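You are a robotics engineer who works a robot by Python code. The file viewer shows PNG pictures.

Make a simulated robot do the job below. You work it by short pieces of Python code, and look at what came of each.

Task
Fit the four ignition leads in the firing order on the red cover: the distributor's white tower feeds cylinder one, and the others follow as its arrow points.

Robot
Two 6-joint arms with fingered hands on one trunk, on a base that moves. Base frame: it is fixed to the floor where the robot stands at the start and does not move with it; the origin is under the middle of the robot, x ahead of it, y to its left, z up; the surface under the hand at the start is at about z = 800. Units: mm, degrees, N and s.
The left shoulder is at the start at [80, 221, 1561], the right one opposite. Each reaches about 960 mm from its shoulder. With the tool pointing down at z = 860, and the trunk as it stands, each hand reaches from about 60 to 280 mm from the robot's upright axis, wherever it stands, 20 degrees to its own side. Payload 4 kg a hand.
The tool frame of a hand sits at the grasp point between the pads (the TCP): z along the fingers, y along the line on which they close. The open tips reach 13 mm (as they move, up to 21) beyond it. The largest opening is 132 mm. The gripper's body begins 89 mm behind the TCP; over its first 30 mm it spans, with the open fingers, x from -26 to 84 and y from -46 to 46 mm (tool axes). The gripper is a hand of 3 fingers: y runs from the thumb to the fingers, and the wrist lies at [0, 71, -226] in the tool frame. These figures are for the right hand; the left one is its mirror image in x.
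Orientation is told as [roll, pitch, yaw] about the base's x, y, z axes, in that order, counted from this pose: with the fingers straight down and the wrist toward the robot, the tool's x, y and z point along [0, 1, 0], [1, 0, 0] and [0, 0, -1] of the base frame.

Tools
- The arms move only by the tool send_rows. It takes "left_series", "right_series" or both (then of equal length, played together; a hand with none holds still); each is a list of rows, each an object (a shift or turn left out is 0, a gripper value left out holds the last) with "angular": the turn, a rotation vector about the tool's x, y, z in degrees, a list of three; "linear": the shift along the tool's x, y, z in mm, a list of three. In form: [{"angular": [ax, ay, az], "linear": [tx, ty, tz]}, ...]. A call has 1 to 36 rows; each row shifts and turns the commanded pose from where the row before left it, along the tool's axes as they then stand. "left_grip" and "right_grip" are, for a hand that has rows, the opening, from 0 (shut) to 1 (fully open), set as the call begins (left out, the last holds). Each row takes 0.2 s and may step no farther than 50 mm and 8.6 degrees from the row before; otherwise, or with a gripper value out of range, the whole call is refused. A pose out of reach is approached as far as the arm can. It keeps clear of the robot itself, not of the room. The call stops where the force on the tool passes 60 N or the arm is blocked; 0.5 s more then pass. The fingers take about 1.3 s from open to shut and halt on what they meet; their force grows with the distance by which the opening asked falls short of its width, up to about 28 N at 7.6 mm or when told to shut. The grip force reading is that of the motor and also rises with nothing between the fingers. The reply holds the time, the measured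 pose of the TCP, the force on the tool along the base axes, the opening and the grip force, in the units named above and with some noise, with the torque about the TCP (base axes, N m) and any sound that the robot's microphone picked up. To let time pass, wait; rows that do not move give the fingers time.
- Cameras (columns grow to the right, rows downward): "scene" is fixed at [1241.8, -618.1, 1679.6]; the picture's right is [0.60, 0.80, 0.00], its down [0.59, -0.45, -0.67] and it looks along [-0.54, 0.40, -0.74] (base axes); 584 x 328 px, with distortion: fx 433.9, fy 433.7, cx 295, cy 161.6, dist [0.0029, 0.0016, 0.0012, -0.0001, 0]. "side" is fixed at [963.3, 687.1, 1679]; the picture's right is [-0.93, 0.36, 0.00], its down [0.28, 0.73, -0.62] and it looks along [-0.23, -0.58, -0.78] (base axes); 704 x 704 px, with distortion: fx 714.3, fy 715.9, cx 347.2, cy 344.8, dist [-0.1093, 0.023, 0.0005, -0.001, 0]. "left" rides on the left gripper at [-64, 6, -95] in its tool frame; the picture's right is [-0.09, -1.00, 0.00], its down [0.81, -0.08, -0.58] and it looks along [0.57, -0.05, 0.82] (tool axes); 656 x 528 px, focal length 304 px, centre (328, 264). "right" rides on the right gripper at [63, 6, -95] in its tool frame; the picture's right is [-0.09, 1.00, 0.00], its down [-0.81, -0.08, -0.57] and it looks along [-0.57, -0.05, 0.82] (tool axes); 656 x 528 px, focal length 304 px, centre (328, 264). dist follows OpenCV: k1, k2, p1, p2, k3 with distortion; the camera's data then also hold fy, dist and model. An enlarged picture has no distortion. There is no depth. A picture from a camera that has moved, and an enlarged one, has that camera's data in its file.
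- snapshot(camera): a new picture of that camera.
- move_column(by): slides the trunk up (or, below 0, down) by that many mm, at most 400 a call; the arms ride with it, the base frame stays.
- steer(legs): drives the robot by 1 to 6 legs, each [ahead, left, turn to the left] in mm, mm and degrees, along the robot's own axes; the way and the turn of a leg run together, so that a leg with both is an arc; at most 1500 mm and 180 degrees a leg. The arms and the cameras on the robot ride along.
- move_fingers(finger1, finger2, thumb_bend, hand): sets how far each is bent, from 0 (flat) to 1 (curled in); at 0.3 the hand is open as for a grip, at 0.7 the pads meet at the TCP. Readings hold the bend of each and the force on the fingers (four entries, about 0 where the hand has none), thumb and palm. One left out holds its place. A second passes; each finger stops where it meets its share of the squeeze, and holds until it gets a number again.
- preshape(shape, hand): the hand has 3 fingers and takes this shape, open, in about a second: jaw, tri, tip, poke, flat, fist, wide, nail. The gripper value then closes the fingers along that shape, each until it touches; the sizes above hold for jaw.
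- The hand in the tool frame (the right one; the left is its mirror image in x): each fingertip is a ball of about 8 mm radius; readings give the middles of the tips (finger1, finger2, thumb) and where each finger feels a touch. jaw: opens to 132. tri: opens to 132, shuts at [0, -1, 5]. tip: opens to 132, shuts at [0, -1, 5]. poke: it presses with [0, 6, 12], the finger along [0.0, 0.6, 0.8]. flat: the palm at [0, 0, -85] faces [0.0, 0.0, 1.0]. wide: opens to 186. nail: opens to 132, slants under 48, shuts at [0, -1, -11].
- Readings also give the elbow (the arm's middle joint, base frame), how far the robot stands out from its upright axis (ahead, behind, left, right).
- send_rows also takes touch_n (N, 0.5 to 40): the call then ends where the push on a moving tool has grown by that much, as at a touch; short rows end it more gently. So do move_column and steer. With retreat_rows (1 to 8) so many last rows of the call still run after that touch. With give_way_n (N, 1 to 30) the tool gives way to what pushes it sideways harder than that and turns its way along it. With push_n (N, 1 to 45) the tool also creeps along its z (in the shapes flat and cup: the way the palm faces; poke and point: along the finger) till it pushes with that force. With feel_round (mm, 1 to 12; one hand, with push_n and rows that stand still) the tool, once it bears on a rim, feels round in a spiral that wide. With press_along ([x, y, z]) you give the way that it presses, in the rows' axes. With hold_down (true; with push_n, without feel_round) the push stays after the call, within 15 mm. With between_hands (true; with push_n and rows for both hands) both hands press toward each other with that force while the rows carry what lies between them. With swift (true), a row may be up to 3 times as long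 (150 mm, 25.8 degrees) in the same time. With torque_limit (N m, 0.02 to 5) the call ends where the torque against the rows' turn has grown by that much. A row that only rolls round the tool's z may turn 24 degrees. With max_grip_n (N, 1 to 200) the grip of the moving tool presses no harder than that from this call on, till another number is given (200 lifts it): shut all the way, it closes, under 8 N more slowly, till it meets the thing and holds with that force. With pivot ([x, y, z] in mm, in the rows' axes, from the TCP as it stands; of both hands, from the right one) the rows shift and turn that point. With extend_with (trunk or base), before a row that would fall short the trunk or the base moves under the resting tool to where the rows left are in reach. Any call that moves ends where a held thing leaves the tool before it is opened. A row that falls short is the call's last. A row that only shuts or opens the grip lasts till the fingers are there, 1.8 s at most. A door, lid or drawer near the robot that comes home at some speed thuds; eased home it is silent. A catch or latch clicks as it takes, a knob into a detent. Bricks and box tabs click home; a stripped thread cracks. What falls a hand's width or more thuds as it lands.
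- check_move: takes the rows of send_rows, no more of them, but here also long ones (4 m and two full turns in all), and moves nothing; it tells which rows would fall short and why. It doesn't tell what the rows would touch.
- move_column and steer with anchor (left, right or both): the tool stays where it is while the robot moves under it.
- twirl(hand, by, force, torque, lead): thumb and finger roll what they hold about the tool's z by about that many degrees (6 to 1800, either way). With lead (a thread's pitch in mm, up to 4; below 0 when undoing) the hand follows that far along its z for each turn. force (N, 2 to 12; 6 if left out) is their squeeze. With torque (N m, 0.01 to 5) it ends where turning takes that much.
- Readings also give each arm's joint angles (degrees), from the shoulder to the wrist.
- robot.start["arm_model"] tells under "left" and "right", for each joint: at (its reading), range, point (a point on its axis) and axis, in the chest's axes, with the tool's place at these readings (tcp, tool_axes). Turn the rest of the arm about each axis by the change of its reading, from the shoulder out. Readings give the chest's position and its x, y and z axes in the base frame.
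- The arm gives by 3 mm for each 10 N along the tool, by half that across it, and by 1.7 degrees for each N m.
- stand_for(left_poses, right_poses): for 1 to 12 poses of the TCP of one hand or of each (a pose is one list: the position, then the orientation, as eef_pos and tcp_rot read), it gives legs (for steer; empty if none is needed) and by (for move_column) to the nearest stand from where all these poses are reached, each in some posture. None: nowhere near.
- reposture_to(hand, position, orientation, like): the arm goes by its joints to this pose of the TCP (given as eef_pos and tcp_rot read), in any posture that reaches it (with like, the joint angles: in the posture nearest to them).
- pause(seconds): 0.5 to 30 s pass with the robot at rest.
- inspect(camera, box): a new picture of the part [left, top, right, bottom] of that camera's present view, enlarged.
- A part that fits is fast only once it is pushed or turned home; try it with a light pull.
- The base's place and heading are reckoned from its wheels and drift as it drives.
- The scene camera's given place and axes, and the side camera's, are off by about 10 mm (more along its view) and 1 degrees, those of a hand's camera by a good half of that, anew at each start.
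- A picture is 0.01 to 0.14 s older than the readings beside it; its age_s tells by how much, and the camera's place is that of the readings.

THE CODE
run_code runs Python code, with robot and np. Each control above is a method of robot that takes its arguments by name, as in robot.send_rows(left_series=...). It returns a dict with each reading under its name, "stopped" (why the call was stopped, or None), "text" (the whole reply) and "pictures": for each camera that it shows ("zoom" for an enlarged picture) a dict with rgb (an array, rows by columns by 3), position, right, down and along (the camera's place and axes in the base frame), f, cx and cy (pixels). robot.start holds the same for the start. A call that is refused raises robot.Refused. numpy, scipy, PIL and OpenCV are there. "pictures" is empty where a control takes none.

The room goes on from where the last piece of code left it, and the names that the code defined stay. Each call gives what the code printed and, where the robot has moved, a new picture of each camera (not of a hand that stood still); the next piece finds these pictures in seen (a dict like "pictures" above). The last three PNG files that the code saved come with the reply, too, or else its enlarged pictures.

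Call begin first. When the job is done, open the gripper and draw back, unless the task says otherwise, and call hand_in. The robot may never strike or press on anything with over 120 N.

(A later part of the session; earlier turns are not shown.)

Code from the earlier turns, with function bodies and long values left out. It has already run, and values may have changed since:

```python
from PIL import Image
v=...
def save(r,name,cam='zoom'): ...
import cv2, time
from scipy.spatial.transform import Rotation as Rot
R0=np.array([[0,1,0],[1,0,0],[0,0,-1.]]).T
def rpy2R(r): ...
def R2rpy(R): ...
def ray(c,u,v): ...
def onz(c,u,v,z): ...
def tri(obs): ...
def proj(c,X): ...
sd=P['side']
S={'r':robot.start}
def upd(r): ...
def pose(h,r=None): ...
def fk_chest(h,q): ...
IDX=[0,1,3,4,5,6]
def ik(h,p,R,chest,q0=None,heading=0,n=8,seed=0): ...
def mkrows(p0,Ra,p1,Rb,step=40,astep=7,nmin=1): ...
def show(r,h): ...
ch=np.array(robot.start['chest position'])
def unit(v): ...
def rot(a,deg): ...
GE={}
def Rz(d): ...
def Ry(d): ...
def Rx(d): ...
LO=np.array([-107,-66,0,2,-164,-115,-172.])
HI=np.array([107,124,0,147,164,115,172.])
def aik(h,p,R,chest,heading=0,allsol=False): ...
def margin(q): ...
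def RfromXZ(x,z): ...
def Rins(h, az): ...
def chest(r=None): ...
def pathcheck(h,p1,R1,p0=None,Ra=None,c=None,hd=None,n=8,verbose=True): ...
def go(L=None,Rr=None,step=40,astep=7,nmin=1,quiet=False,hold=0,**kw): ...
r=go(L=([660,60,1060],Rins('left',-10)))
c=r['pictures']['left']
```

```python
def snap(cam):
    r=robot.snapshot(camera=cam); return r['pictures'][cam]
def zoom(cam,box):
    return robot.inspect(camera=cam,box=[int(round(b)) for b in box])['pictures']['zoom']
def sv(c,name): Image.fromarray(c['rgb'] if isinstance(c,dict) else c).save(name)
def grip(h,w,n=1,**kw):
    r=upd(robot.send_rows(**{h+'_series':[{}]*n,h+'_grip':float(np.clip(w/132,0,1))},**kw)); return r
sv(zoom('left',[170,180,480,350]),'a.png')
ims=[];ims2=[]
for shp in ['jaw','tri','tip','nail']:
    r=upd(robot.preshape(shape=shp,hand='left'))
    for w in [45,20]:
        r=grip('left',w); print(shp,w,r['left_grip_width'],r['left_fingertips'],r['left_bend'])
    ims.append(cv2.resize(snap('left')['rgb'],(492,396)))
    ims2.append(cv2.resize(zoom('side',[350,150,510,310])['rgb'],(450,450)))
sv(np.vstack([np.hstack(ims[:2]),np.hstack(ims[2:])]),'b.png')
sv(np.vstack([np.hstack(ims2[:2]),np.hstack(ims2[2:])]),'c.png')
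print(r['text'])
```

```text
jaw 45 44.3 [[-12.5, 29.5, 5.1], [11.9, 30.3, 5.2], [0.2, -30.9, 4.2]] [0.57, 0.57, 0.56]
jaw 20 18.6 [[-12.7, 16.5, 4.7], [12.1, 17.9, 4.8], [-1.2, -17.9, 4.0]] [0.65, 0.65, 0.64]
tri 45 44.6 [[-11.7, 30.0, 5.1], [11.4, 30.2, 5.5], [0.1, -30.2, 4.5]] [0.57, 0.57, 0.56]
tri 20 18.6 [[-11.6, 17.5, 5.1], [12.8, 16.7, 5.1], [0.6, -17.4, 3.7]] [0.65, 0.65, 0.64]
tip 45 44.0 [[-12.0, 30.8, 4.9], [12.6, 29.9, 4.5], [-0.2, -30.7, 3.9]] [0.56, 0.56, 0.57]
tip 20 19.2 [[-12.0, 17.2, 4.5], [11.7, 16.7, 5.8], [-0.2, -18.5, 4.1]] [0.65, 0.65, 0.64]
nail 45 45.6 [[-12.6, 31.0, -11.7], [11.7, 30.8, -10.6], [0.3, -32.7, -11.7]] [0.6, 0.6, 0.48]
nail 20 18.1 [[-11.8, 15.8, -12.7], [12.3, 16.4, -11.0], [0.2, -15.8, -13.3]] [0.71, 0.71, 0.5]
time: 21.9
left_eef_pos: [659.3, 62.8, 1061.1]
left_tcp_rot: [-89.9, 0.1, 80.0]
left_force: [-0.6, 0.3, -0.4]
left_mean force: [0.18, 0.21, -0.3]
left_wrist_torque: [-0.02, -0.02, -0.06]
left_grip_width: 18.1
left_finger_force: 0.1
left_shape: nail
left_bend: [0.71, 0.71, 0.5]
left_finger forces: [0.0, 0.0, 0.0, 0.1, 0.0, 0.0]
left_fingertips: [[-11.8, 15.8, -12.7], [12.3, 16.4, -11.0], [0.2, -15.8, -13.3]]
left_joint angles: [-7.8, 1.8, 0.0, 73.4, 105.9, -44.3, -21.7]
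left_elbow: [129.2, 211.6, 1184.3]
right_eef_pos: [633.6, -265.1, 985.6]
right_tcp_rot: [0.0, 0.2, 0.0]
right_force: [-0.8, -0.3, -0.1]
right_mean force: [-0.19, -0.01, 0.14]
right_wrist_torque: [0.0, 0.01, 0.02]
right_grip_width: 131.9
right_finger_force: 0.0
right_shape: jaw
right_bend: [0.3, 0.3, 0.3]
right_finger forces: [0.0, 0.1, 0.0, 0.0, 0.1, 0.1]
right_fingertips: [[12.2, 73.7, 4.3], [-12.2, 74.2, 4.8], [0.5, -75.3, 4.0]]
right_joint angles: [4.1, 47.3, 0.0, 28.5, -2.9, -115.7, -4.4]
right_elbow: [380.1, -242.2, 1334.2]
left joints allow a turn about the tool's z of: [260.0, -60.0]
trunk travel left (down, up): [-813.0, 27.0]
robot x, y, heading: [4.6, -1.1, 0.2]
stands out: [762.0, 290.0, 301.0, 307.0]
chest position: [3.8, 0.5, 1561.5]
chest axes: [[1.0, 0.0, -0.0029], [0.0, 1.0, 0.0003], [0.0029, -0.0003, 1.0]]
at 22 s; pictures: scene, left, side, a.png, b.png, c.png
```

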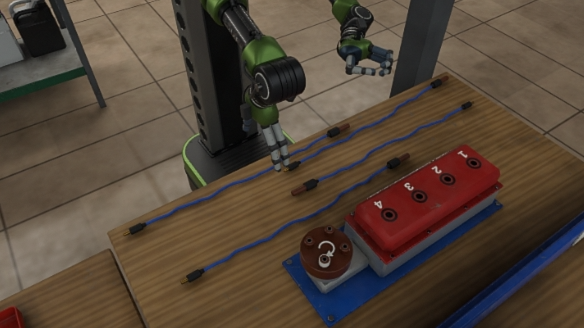

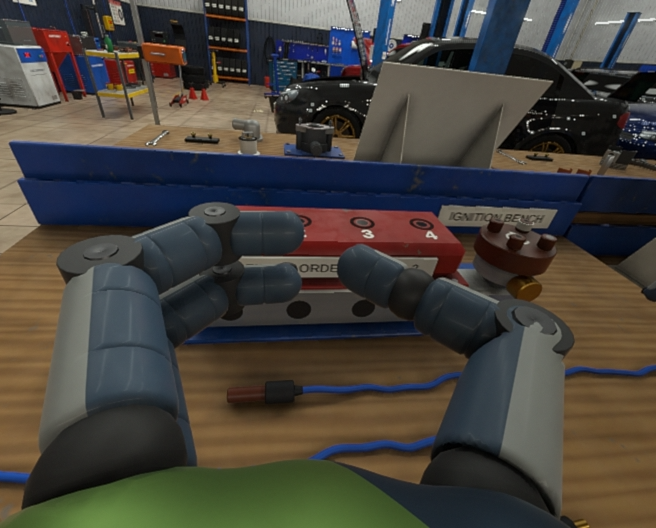

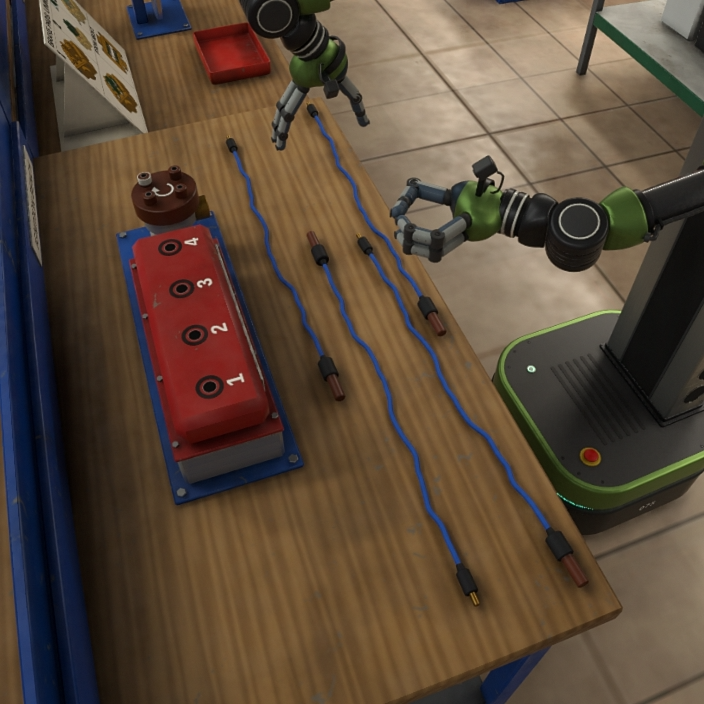

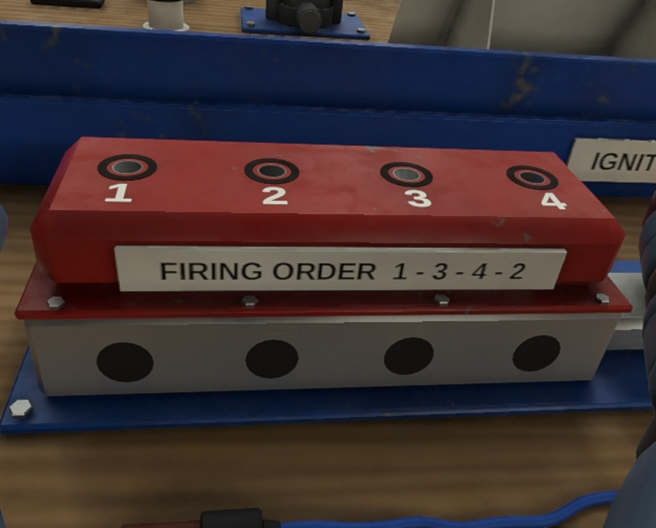

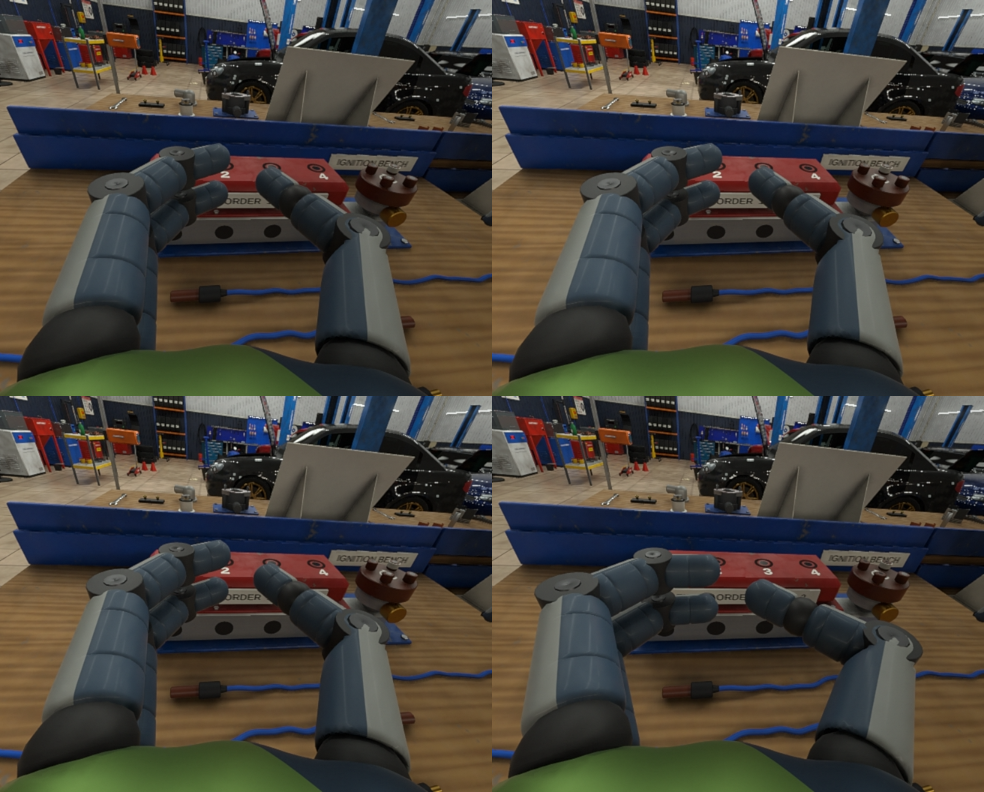

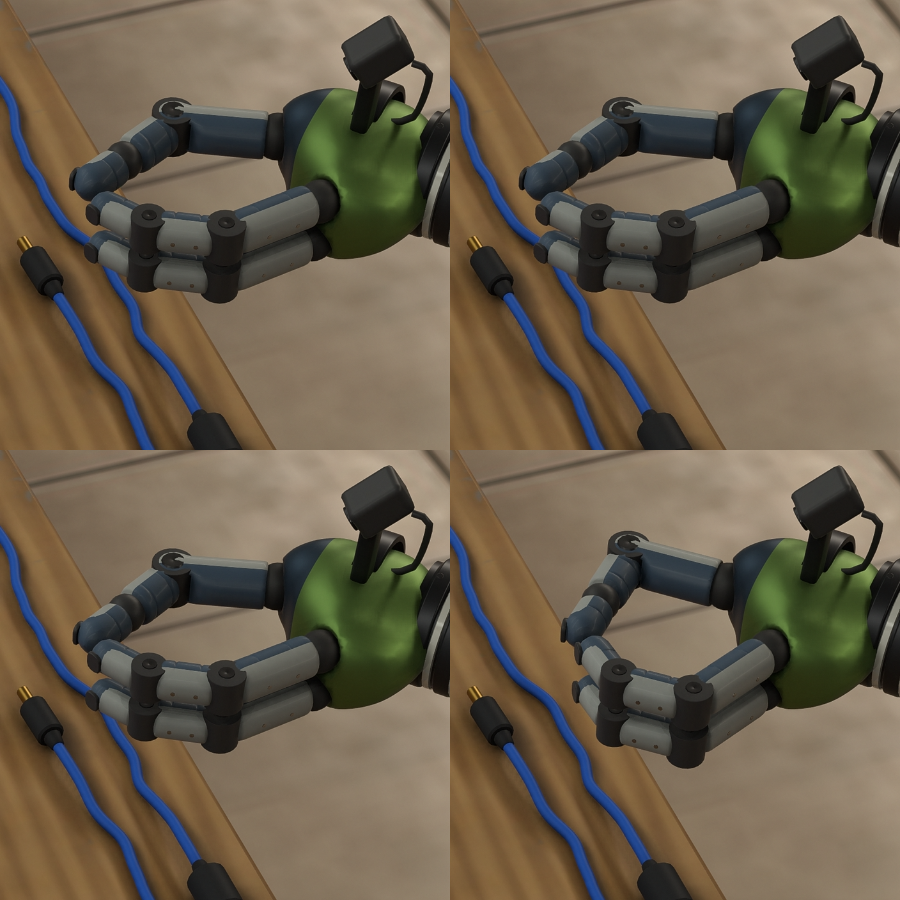

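```python
upd(robot.preshape(shape='jaw',hand='left'))
print(onz(sd,500,385,230),onz(sd,575,510,230),onz(sd,497,375,150))
def qs(h,p,R,c,hd=0):
    s=[q for q in aik(h,p,R,np.array(c,float),hd,True) if q[5]<0]
    return round(margin(s[0])) if s else None
for bx in [180,220,250]:
  for cz in [1480,1440,1400,1360]:
    c=[bx,-226,cz]
    print(bx,cz,'pick',qs('left',[760,71,815],R0,c),qs('right',[745,-523,815],R0,c),'up',qs('left',[760,71,900],R0,c),
      'insL',[qs('left',[940,125,960],Rins('left',a),c) for a in (-15,0,15)],'insR',[qs('right',[936,-320,965],Rins('right',a),c) for a in (-30,0,15,30)])
pathcheck('right',[600,-300,1100],Rins('right',10))
pathcheck('right',[600,-300,1100],Ry(-30)@R0)
```

```text
[ 233.3 -133.4  230. ] [240.6 229.9 230. ] [ 184.6 -210.4  150. ]
180 1480 pick None 11 up -10 insL [None, None, 37] insR [6, 41, 34, None]
180 1440 pick 1 -2 up -17 insL [None, 41, 52] insR [17, 52, 50, 32]
180 1400 pick -9 -11 up -24 insL [32, 51, 63] insR [32, 63, 59, 39]
180 1360 pick -16 -18 up -30 insL [32, 51, 72] insR [1, 69, 60, 40]
220 1480 pick 3 0 up -15 insL [None, 39, 50] insR [15, 45, 49, 33]
220 1440 pick -6 -8 up -22 insL [29, 48, 60] insR [28, 55, 59, 39]
220 1400 pick -14 -16 up -28 insL [30, 49, 67] insR [19, 66, 60, 39]
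220 1360 pick -21 -22 up -34 insL [30, 49, 65] insR [-6, 61, 60, 39]
250 1480 pick -2 -3 up -18 insL [26, 46, 55] insR [21, 46, 57, 38]
250 1440 pick -10 -11 up -24 insL [28, 47, 62] insR [33, 56, 59, 38]
250 1400 pick -17 -18 up -31 insL [28, 47, 67] insR [12, 63, 60, 39]
250 1360 pick -24 -25 up -37 insL [28, 48, 59] insR [-2, 56, 60, 39]
right margins [4, -5, -5, -2, 4, 10, 18, 26, 34] end q [ 31.4  -1.3   0.   82.9  91.3 -81.5  -8.5]
right margins [4, -5, -9, -10, -11, -12, -12, -11, -10] end q [   9.8   17.8    0.    97.7   -2.1 -125.5  -10.7]
at 23 s; pictures: scene, left, side
```

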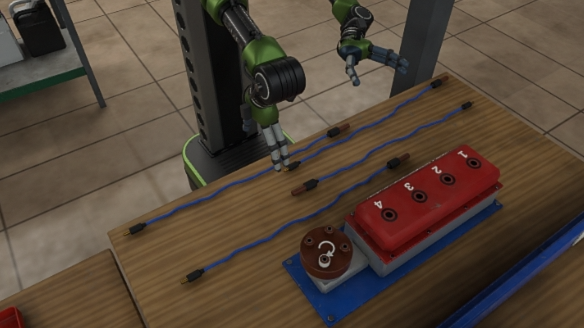

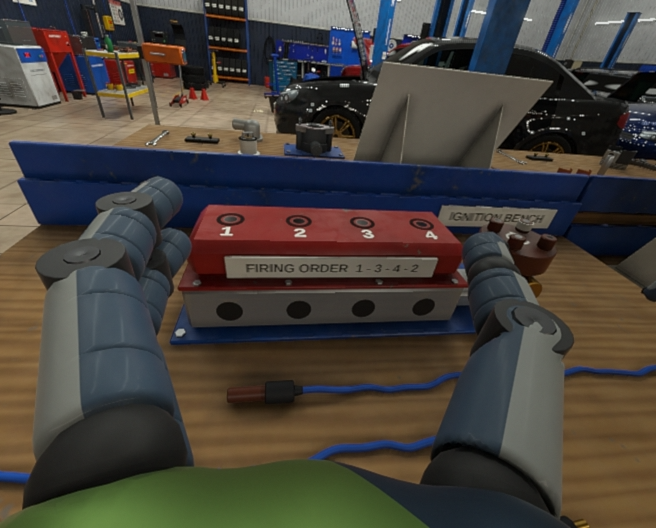

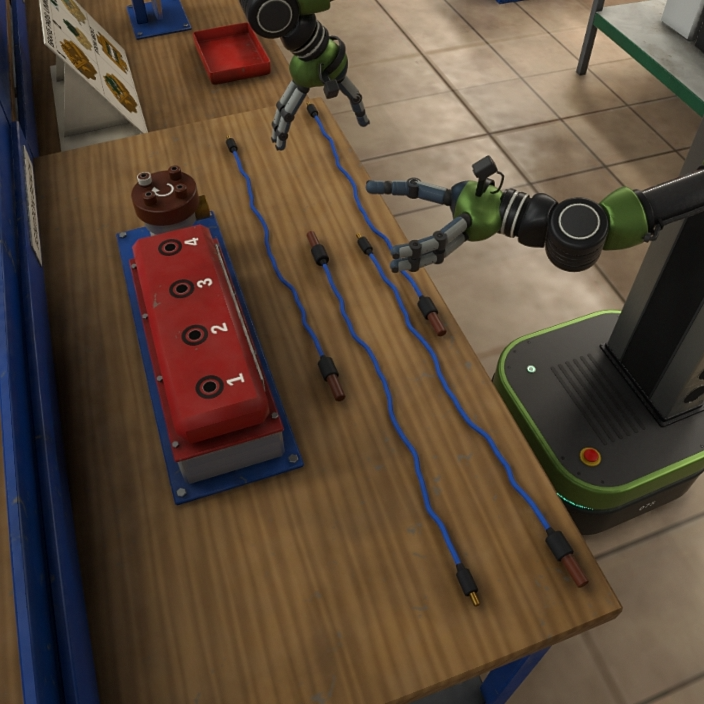

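```python
pathcheck('right',[660,-265,1010],Ry(-30)@R0)
go(Rr=([660,-265,1010],Ry(-30)@R0))
pathcheck('right',[640,-200,1140],Rins('right',0))
go(L=([640,200,1140],Rins('left',0)),Rr=([640,-200,1140],Rins('right',0)))
r=upd(robot.steer(legs=[[190,-200,0]])); print(r['stopped'],r['robot x, y, heading'],r['chest position'])
r=upd(robot.move_column(by=-100)); print(r['stopped'],r['robot x, y, heading'],r['chest position']);show(r,'left');show(r,'right')
```

```text
right margins [4, -1, -2, -1, 0, 1, 3, 5, 8] end q [   5.    23.9    0.    73.2   -0.9 -107.2   -5. ]
t 23.5 stopped None | right pos [635.0, -265.0, 984.1] rot [0.1, -0.6, 0.0] F [-1.0, 0.0, -0.2] T [0.03, 0.03, -0.02] w 131.9 gf 0.0 q [4.1, 46.8, 0.0, 29.5, -2.8, -115.6, -4.5]
   >> right hand out of reach, approached as far as the arm can: row 1 (row 1: joint 5 at its end (1 is at the shoulder); short by 6.0 mm and 5.0 degrees)
right margins [3, -5, -3, 2, 11, 22, 36, 51, 52] end q [  8.7  -6.2   0.   94.8  91.2 -48.8  -1.9]
t 24.5 stopped None | left pos [657.9, 68.1, 1065.9] rot [-90.0, -0.1, 80.6] F [0.5, 0.4, -0.8] T [0.01, 0.0, 0.01] w 131.8 gf 0.0 q [-7.0, 0.9, 0.0, 75.3, 104.6, -44.3, -20.0]
   >> right hand out of reach, approached as far as the arm can: row 1 (row 1: joint 5 at its end (1 is at the shoulder); short by 9.0 mm and 6.0 degrees)
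t 24.5 stopped None | right pos [636.8, -265.8, 985.8] rot [0.6, -0.7, -0.5] F [0.3, -0.3, 0.6] T [-0.01, -0.01, 0.0] w 131.9 gf 0.0 q [4.4, 46.7, 0.0, 29.8, -2.2, -115.6, -4.3]
   >> right hand out of reach, approached as far as the arm can: row 1 (row 1: joint 5 at its end (1 is at the shoulder); short by 9.0 mm and 6.0 degrees)
None [187.7, -198.0, -0.2] [190.9, -198.7, 1561.1]
None [187.7, -198.0, -0.2] [193.3, -199.2, 1461.1]
t 29.2 stopped None | left pos [844.7, -129.6, 967.3] rot [-90.0, -0.1, 80.6] F [0.4, 0.1, -0.7] T [0.01, -0.05, 0.01] w 131.8 gf 0.0 q [-7.0, 0.9, 0.0, 75.4, 104.6, -44.3, -20.0]
t 29.2 stopped None | right pos [823.7, -462.8, 886.9] rot [0.4, -1.0, -0.4] F [-0.8, -0.2, 0.7] T [-0.02, 0.01, 0.01] w 131.9 gf 0.0 q [4.3, 46.0, 0.0, 31.1, -2.3, -115.9, -4.2]
at 29 s; pictures: scene, right, left, side
```

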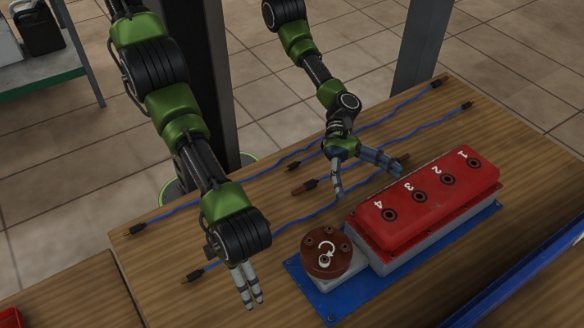

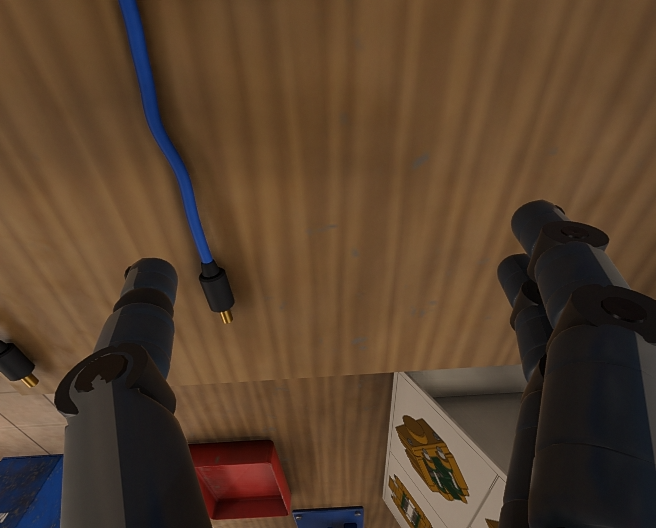

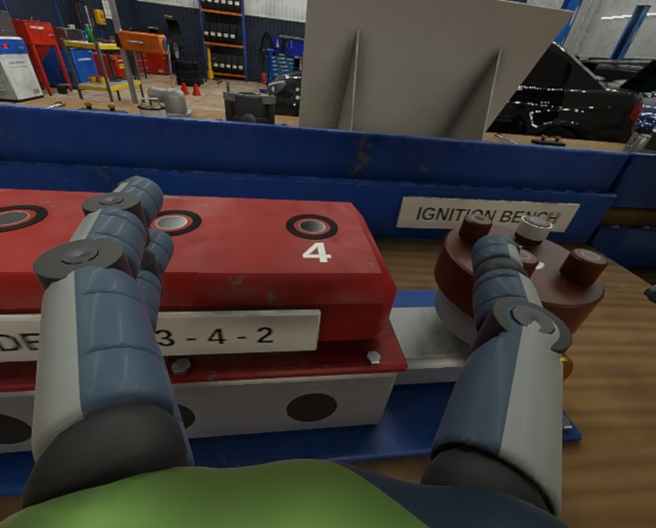

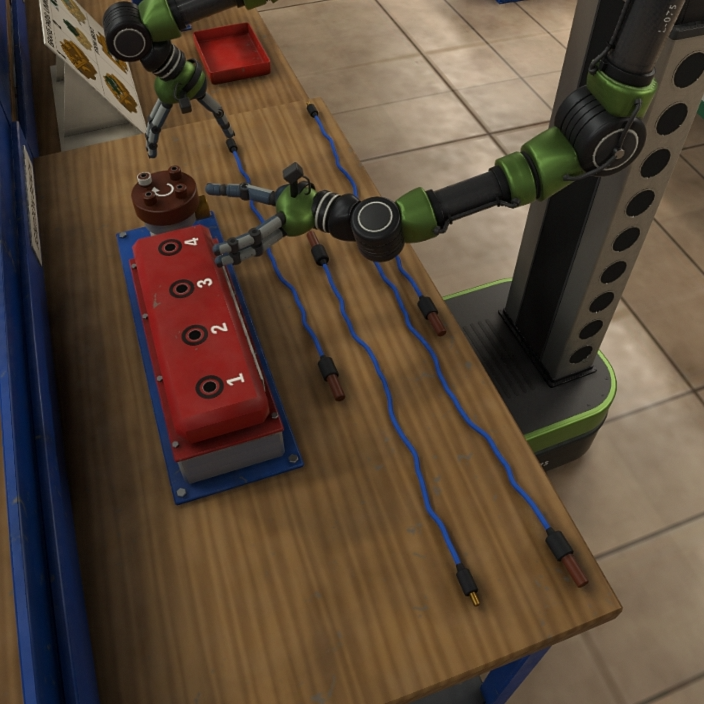

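```python
class Halt(Exception): pass
_aik=aik
def aik(h,p,R,chest,heading=0,allsol=False): return _aik(h,np.array(p,float)+[-2,0,5],R,chest,heading,allsol)
def go(L=None,Rr=None,step=40,astep=7,nmin=1,quiet=False,hold=0,ok_stop=False,**kw):
    T={h:t for h,t in (('left',L),('right',Rr)) if t is not None};rows={}
    for h,(p,R) in T.items():
        p0,Ra=pose(h); R=Ra if R is None else R; T[h]=(np.array(p,float),R)
        nmin=max(nmin,len(mkrows(p0,Ra,*T[h],step,astep)))
    for h in T: rows[h]=mkrows(*pose(h),*T[h],step,astep,nmin)+[{}]*hold
    n=nmin+hold
    for i in range(0,n,36):
        r=upd(robot.send_rows(**{h+'_series':rows[h][i:i+36] for h in T},**kw))
        bad=('out of reach' in r['text']) or (r['stopped'] and not ok_stop)
        if r['stopped'] or bad: break
    if not quiet or bad:
        for h in T: show(r,h)
    if bad: raise Halt(r['stopped'] or 'short')
    return r
def col(by,**kw):
    r=upd(robot.move_column(by=float(by),**kw)); print('col',r['stopped'],r['chest position'],r['left_eef_pos'],r['right_eef_pos'])
    if r['stopped'] and not kw: raise Halt(r['stopped'])
    return r
def drive(legs,**kw):
    r=upd(robot.steer(legs=legs,**kw)); print('drive',r['stopped'],r['robot x, y, heading'],r['left_eef_pos'],r['right_eef_pos'])
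    if r['stopped']: raise Halt(r['stopped'])
    return r
col(110)
p,R=pose('right');W=GE['right']['W'];w=p+R@W
R1=Ry(-20)@R0;p1=w-R1@W;print(p1)
pathcheck('right',p1,R1)
go(Rr=(p1,R1))
pathcheck('right',[780,-400,1130],Rins('right',0))
pathcheck('left',[780,20,1130],Rins('left',0))
```

```text
col None [192.5, -198.4, 1571.7] [846.5, -129.9, 1075.5] [822.8, -463.9, 995.5]
[ 900.6 -465.9  986. ]
right margins [0, 2, 4, 6, 8, 11, 13, 16, 19] end q [  4.1  46.9   0.   29.3  -1.5 -96.4  -4.2]
t 32.9 stopped None | right pos [901.5, -465.6, 988.1] rot [-0.1, -20.1, -0.2] F [0.0, 0.1, -0.2] T [-0.02, 0.02, -0.03] w 131.9 gf 0.0 q [4.1, 45.1, 0.0, 33.0, -1.4, -97.9, -3.6]
right margins [18, 12, 12, 16, 23, 32, 42, 48, 48] end q [  9.9 -13.2   0.   98.8  93.7 -50.5  -5.7]
left margins [60, 62, 63, 61, 58, 55, 53, 51, 48] end q [ 13.7 -12.9   0.   98.5  93.2 -53.9  -5.4]
at 33 s; pictures: scene, right, left, side
```

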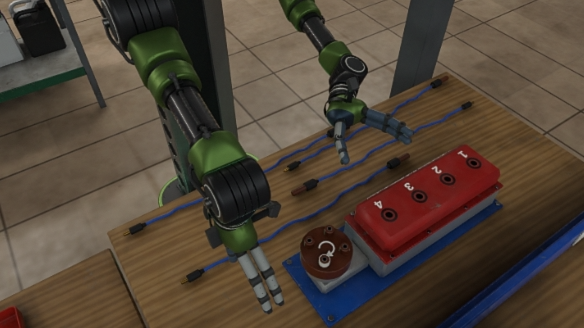

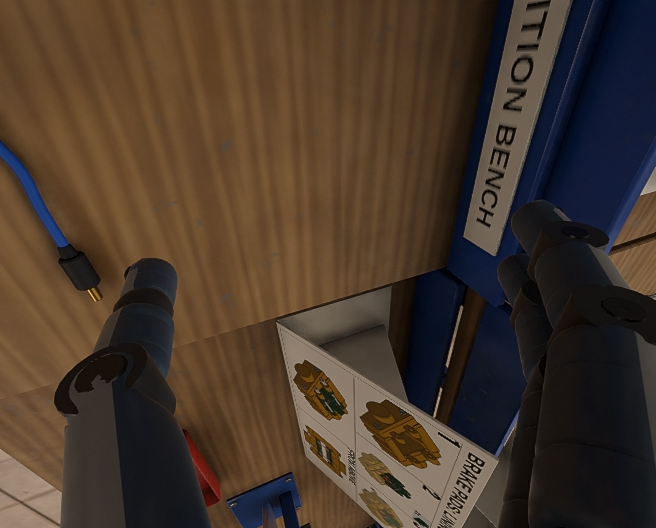

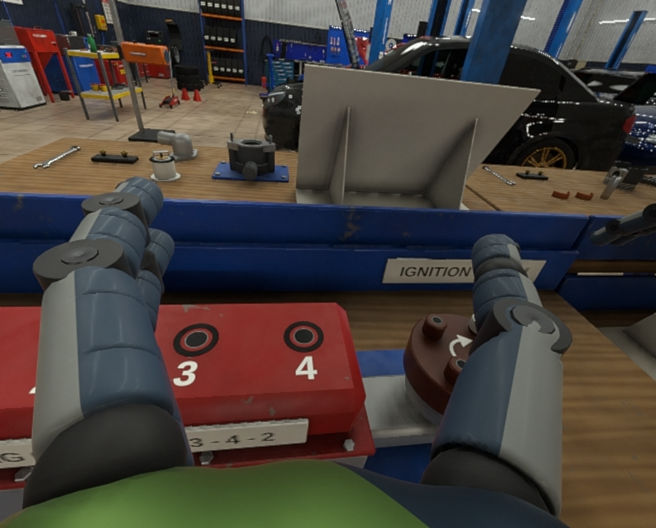

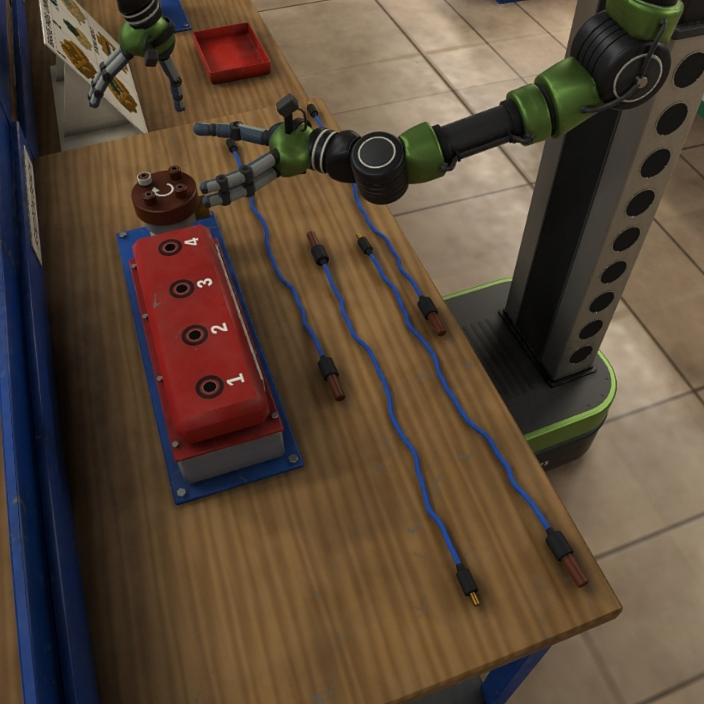

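```python
go(L=([850,0,1190],Rins('left',0)),Rr=([850,-320,1190],Rins('right',0)))
col(-150)
FE={'c1':[943,125,925],'c2':[940,35,925],'c3':[937,-55,925],'c4':[934,-145,925],'W':[937,-320,937],'tA':[887,-319,937],'tB':[888,-269,937],'tC':[938,-271,937]}
FE={k:np.array(v,float) for k,v in FE.items()}
for h in ['left','right']:
    c=snap(h);print(h,{k:proj(c,v) for k,v in FE.items()})
sv(zoom('right',[228,240,428,420]),'a.png');sv(zoom('left',[180,240,480,420]),'b.png')
```

```text
t 37.1 stopped None | left pos [850.2, 0.1, 1191.1] rot [-89.8, 0.1, 89.6] F [-1.3, 0.4, -0.4] T [-0.02, 0.0, 0.01] w 131.8 gf 0.0 q [7.9, -3.8, 0.0, 99.6, 84.9, -48.6, 7.9]
t 37.1 stopped None | right pos [847.5, -319.6, 1188.8] rot [90.0, 0.0, -89.5] F [0.5, 0.9, -1.0] T [0.04, -0.01, 0.0] w 131.9 gf 0.1 q [-4.4, -4.4, 0.0, 100.0, 82.7, -36.2, 9.2]
col None [190.7, -199.5, 1421.9] [849.7, -1.0, 1040.6] [847.8, -318.9, 1041.0]
left {'c1': array([161.8, 298.6]), 'c2': array([271. , 308.2]), 'c3': array([377.7, 317.6]), 'c4': array([482. , 326.8]), 'W': array([679.1, 327. ]), 'tA': array([742. , 377.5]), 'tB': array([678.1, 372.8]), 'tC': array([625.7, 322.7])}
right {'c1': array([-134.4,  338.6]), 'c2': array([-48.6, 335.3]), 'c3': array([ 42.1, 331.9]), 'c4': array([138.4, 328.2]), 'W': array([341.6, 302. ]), 'tA': array([342.4, 352.4]), 'tB': array([269.4, 355.3]), 'tC': array([281.8, 305.1])}
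at 40 s; pictures: scene, right, left, side, a.png, b.png
```

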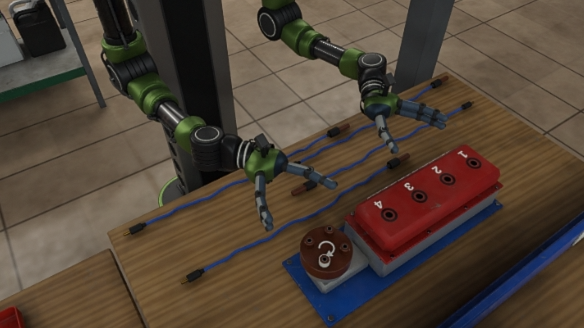

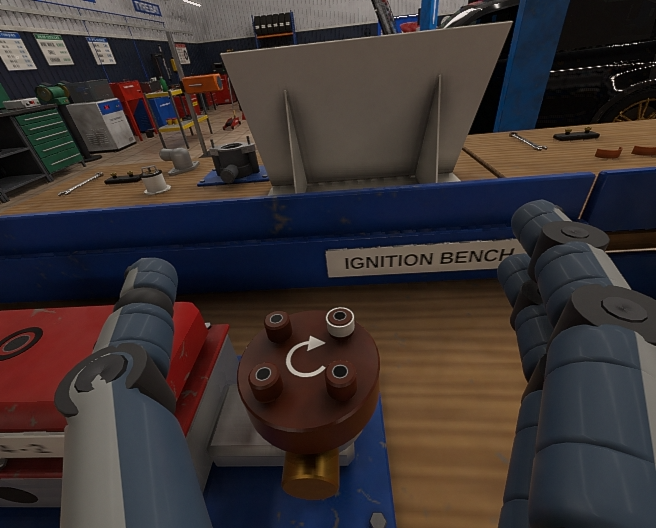

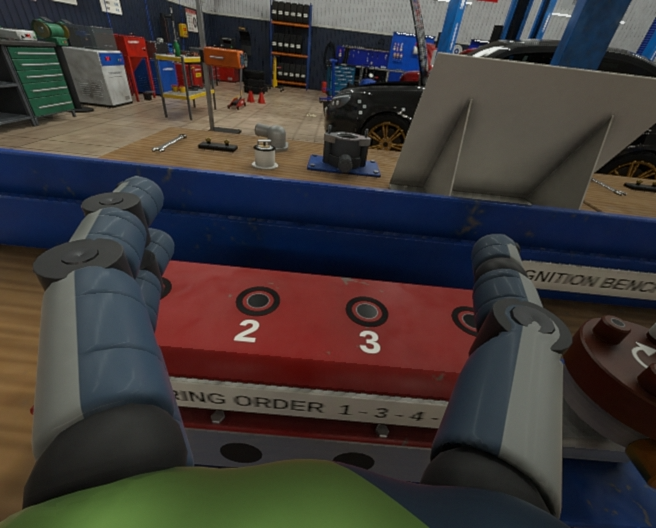

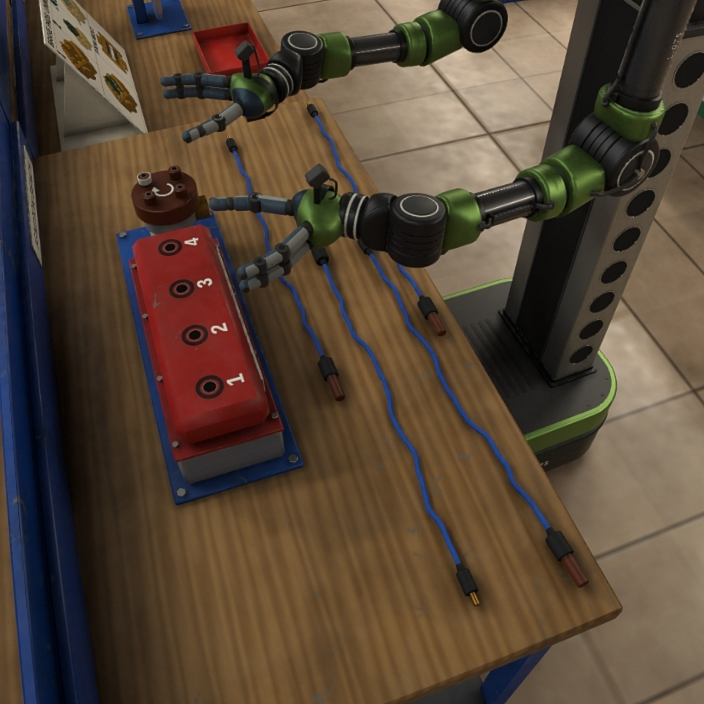

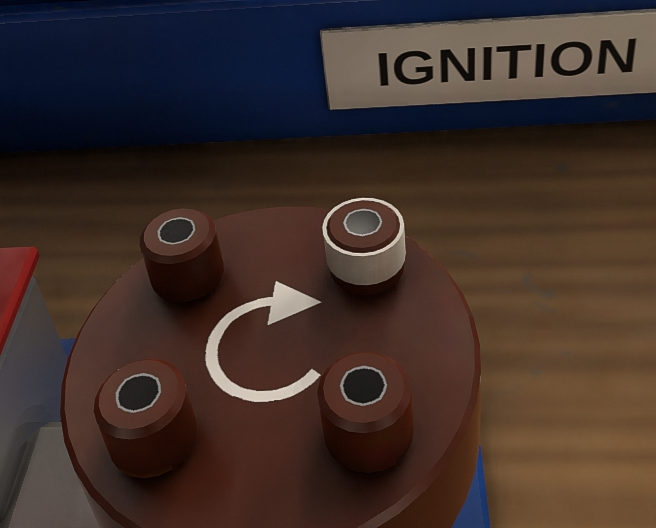

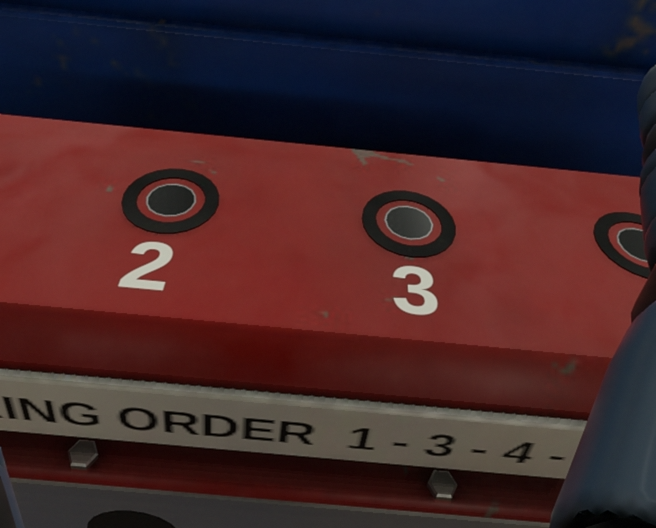

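```python
VIEWS=[]
def view(h,keys):
    c0=snap(h);out={'h':h,'full':c0,'z':{}}
    for k in keys:
        u,v=proj(c0,FE[k])
        if 60<u<600 and 50<v<470:
            out['z'][k]=zoom(h,[u-55,v-44,u+55,v+44])
    r=upd(robot.pause(seconds=0.5));out['pose']=pose(h)
    VIEWS.append(out);return out
def Rv(h,az,dn=0,rl=0): return Rz(az)@Ry(dn)@Rx(rl)@Rins(h,0)
LK=['c1','c2','c3','c4'];RK=['W','tA','tB','tC']
seq=[(([850,0,1040],0,0,0),([850,-300,1040],0,0,0)),
     (([900,80,1010],0,0,0),([890,-295,1010],0,0,0)),
     (([900,70,1020],25,0,0),([890,-310,1020],30,0,0)),
     (([900,0,1020],-20,0,0),([890,-290,1020],-20,0,0)),
     (([900,-10,1040],0,30,0),([890,-295,1040],0,30,0)),
     (([880,-10,1060],0,15,-25),([880,-310,1060],0,15,25)),
     (([880,-20,1060],0,10,20),([870,-290,1060],0,10,-20)),
     (([800,-20,1100],0,10,0),([790,-300,1100],0,10,0)),
     (([900,-80,1010],0,0,0),([880,-330,1000],10,-5,0))]
c,hd=chest()
for a,b in seq:
    print(qs('left',a[0],Rv('left',*a[1:]),c),qs('right',b[0],Rv('right',*b[1:]),c))
for a,b in seq:
    go(L=(a[0],Rv('left',*a[1:])),Rr=(b[0],Rv('right',*b[1:])),quiet=True,hold=2)
    view('left',LK);view('right',RK)
print(len(VIEWS))
sv(np.vstack([np.hstack([cv2.resize(VIEWS[2*(3*i+j)]['full']['rgb'],(328,264)) for j in range(3)]) for i in range(3)]),'a.png')
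sv(np.vstack([np.hstack([cv2.resize(VIEWS[2*(3*i+j)+1]['full']['rgb'],(328,264)) for j in range(3)]) for i in range(3)]),'b.png')
```

```text
48 48
57 60
58 37
39 60
46 44
45 45
41 40
26 25
61 61
18
at 65 s; pictures: scene, right, left, side, a.png, b.png
```

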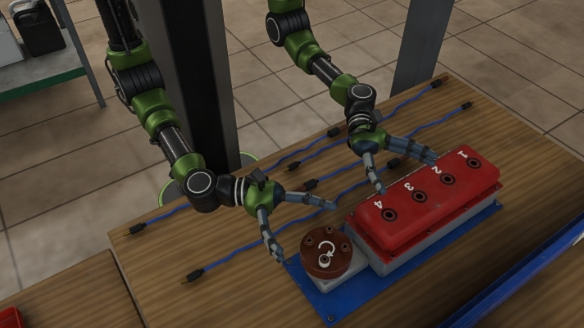

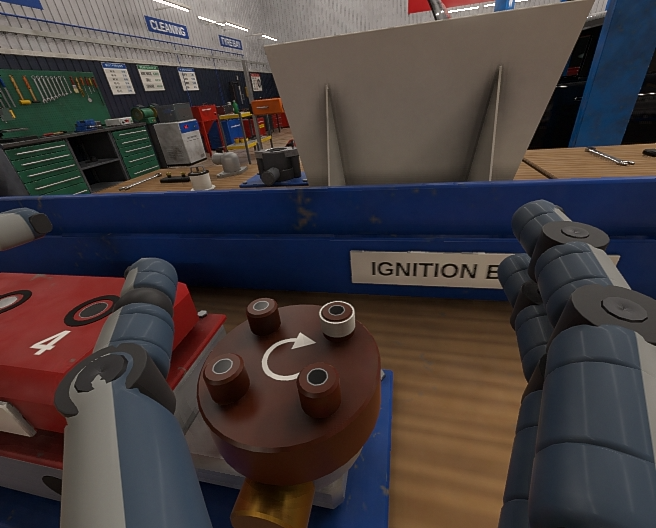

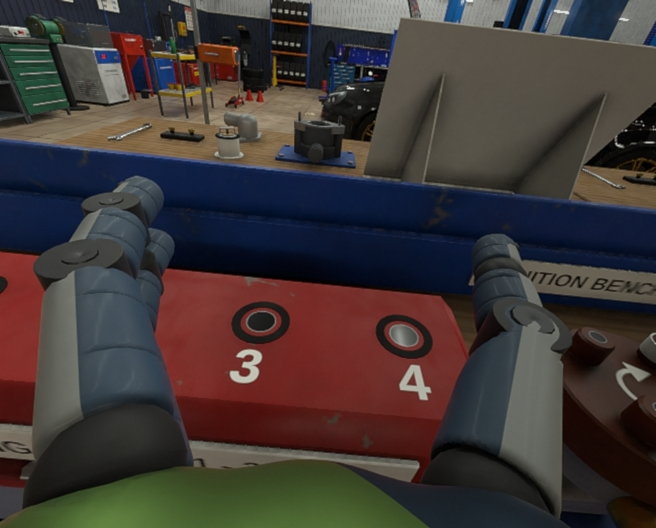

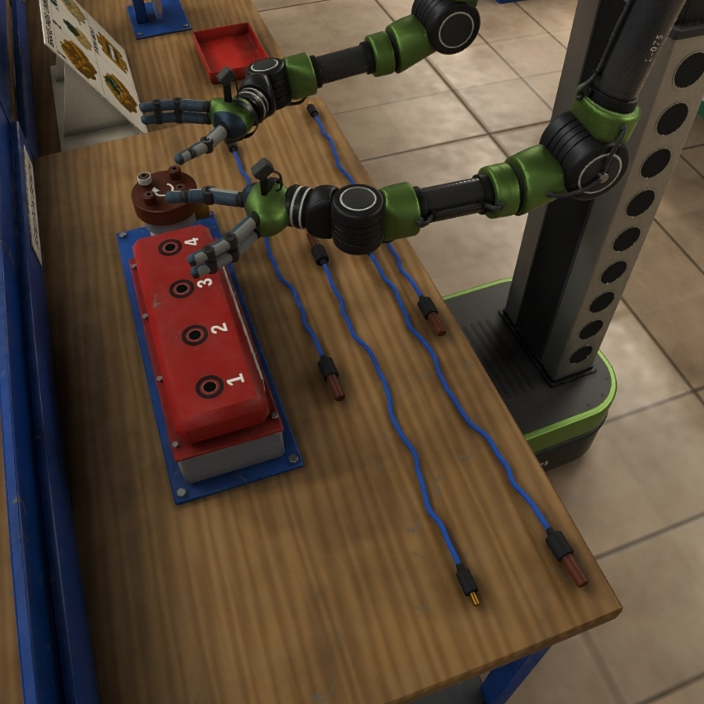

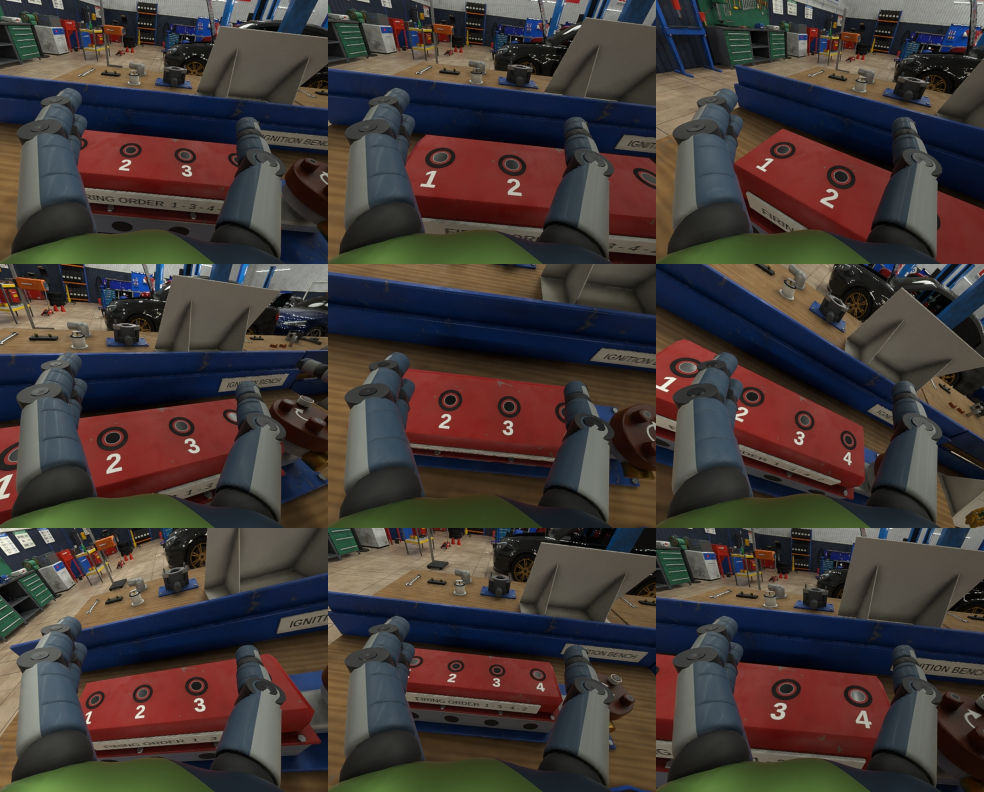

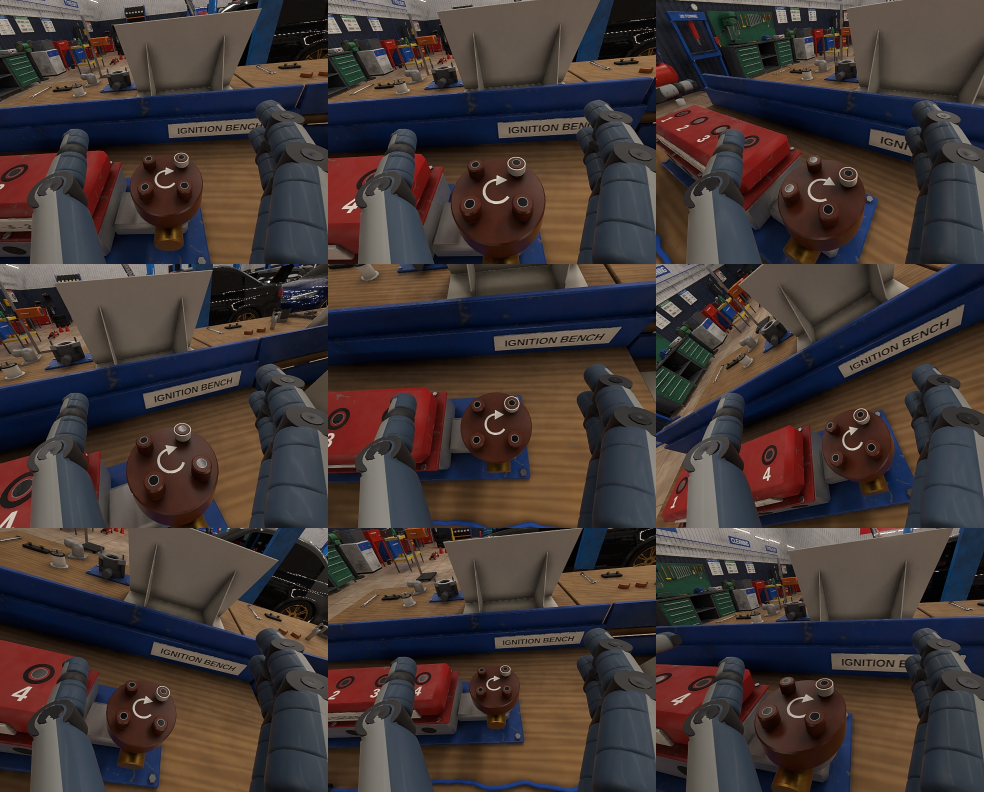

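```python
def projN(c,X):
    q=np.array(X,float)-c['position']; z=q@c['along']
    return np.stack([c['cx']+c['f']*(q@c['right'])/z,c['cy']+c['f']*(q@c['down'])/z],-1)
def ortho(c,cen,half,res,ex=(0,-1,0),ey=(-1,0,0)):
    hx,hy=(half,half) if np.isscalar(half) else half
    gx=np.arange(-hx,hx+1e-6,res);gy=np.arange(-hy,hy+1e-6,res);U,V=np.meshgrid(gx,gy)
    X=np.array(cen,float)+U[...,None]*np.array(ex,float)+V[...,None]*np.array(ey,float)
    m=projN(c,X).astype(np.float32)
    return cv2.remap(c['rgb'],m[...,0],m[...,1],cv2.INTER_LINEAR),X
def findhole(c,cen,dia,half=30,res=0.15):
    im,X=ortho(c,cen,half,res);f=cv2.GaussianBlur(im.astype(np.float32),(0,0),1.0)
    red=(f[...,0]-f[...,1])/(f.sum(-1)+20)
    m=(red<0.085).astype(np.uint8)
    n,lab,st,ce=cv2.connectedComponentsWithStats(m,connectivity=4);best=None
    for i in range(1,n):
        cs,_=cv2.findContours((lab==i).astype(np.uint8),cv2.RETR_EXTERNAL,cv2.CHAIN_APPROX_NONE) if st[i,4]>100 else ([],0)
        if not cs: continue
        A=cv2.contourArea(cs[0]);d=2*np.sqrt(A/np.pi)*res
        (x,y),rr=cv2.minEnclosingCircle(cs[0])
        if abs(d-dia)<0.22*dia and A/(np.pi*rr*rr)>0.75:
            M=cv2.moments(cs[0]);x,y=M['m10']/M['m00'],M['m01']/M['m00']
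            P=np.array(cen,float)+[-(y*res-half),-(x*res-half),0]
            if best is None or np.linalg.norm(P-cen)<np.linalg.norm(best[0]-cen): best=(P,d)
    return best
OBS=[]
for i,V in enumerate(VIEWS):
    for k,c in V['z'].items():
        b=findhole(c,FE[k],17.5 if k[0]=='c' else 9.8)
        if b: OBS.append((i,V['h'],k,c,projN(c,b[0]))); print(i,k,b[0],round(b[1],1),end=' | ')
    print()
```

```text
0 c2 [950.1  46.1 925. ] 18.7 | 0 c3 [946.1 -47.7 925. ] 18.8 | 
1 W [ 923.2 -316.8  937. ] 10.1 | 1 tA [ 873.9 -315.9  937. ] 10.0 | 1 tB [ 875.  -266.3  937. ] 10.0 | 1 tC [ 924.4 -267.3  937. ] 10.1 | 
2 c1 [951.2 137.2 925. ] 18.9 | 2 c2 [947.1  42.8 925. ] 18.8 | 
3 W [ 921.8 -316.8  937. ] 10.1 | 3 tA [ 872.9 -315.8  937. ] 10.0 | 3 tB [ 874.1 -266.7  937. ] 9.9 | 3 tC [ 923.1 -267.7  937. ] 10.0 | 
4 c1 [949.6 145.7 925. ] 19.0 | 4 c2 [945.8  50.9 925. ] 18.9 | 
5 W [ 926.2 -320.3  937. ] 10.0 | 5 tA [ 876.9 -319.1  937. ] 10.0 | 5 tB [ 878.  -269.6  937. ] 10.2 | 5 tC [ 927.3 -270.9  937. ] 10.4 | 
6 c2 [949.3  41.1 925. ] 18.9 | 6 c3 [945.  -53.1 925. ] 18.9 | 
7 W [ 923.  -316.3  937. ] 10.3 | 7 tA [ 873.7 -315.4  937. ] 10.2 | 7 tB [ 874.8 -266.   937. ] 10.0 | 7 tC [ 924.2 -267.   937. ] 10.1 | 
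8 c2 [938.9  44.5 925. ] 18.2 | 8 c3 [935.4 -46.6 925. ] 18.3 | 
9 W [ 921.7 -316.   937. ] 10.2 | 9 tA [ 871.6 -314.9  937. ] 10.1 | 9 tB [ 872.8 -264.6  937. ] 10.1 | 9 tC [ 923.1 -265.8  937. ] 10.2 | 
10 c2 [943.5  43.4 925. ] 18.3 | 10 c3 [939.6 -48.  925. ] 18.4 | 10 c4 [ 935.5 -139.4  925. ] 18.3 | 
11 W [ 922.1 -316.6  937. ] 10.0 | 11 tA [ 872.6 -315.5  937. ] 10.0 | 11 tB [ 873.8 -265.9  937. ] 10.0 | 11 tC [ 923.3 -267.   937. ] 10.1 | 
12 c1 [949.7 143.  925. ] 18.7 | 12 c2 [945.7  49.5 925. ] 18.6 | 12 c3 [941.7 -43.4 925. ] 18.5 | 
13 W [ 922.8 -319.9  937. ] 10.3 | 13 tA [ 872.9 -318.8  937. ] 10.2 | 13 tB [ 874.3 -268.5  937. ] 10.1 | 13 tC [ 924.3 -269.8  937. ] 10.2 | 
14 c1 [950.4 136.7 925. ] 17.4 | 14 c2 [946.2  45.7 925. ] 18.4 | 14 c3 [942.2 -46.1 925. ] 18.4 | 14 c4 [ 938.1 -137.8  925. ] 18.4 | 
15 W [ 920.6 -316.2  937. ] 10.2 | 15 tA [ 870.9 -315.2  937. ] 10.1 | 15 tB [ 872.2 -265.1  937. ] 10.1 | 15 tC [ 921.9 -266.2  937. ] 10.2 | 
16 c3 [945.7 -44.  925. ] 19.0 | 16 c4 [ 941.6 -139.   925. ] 19.1 | 
17 W [ 922.9 -319.7  937. ] 10.1 | 17 tA [ 874.  -318.5  937. ] 10.0 | 17 tB [ 875.1 -269.3  937. ] 10.2 |
at 65 s; pictures: none, as the robot has not moved
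```

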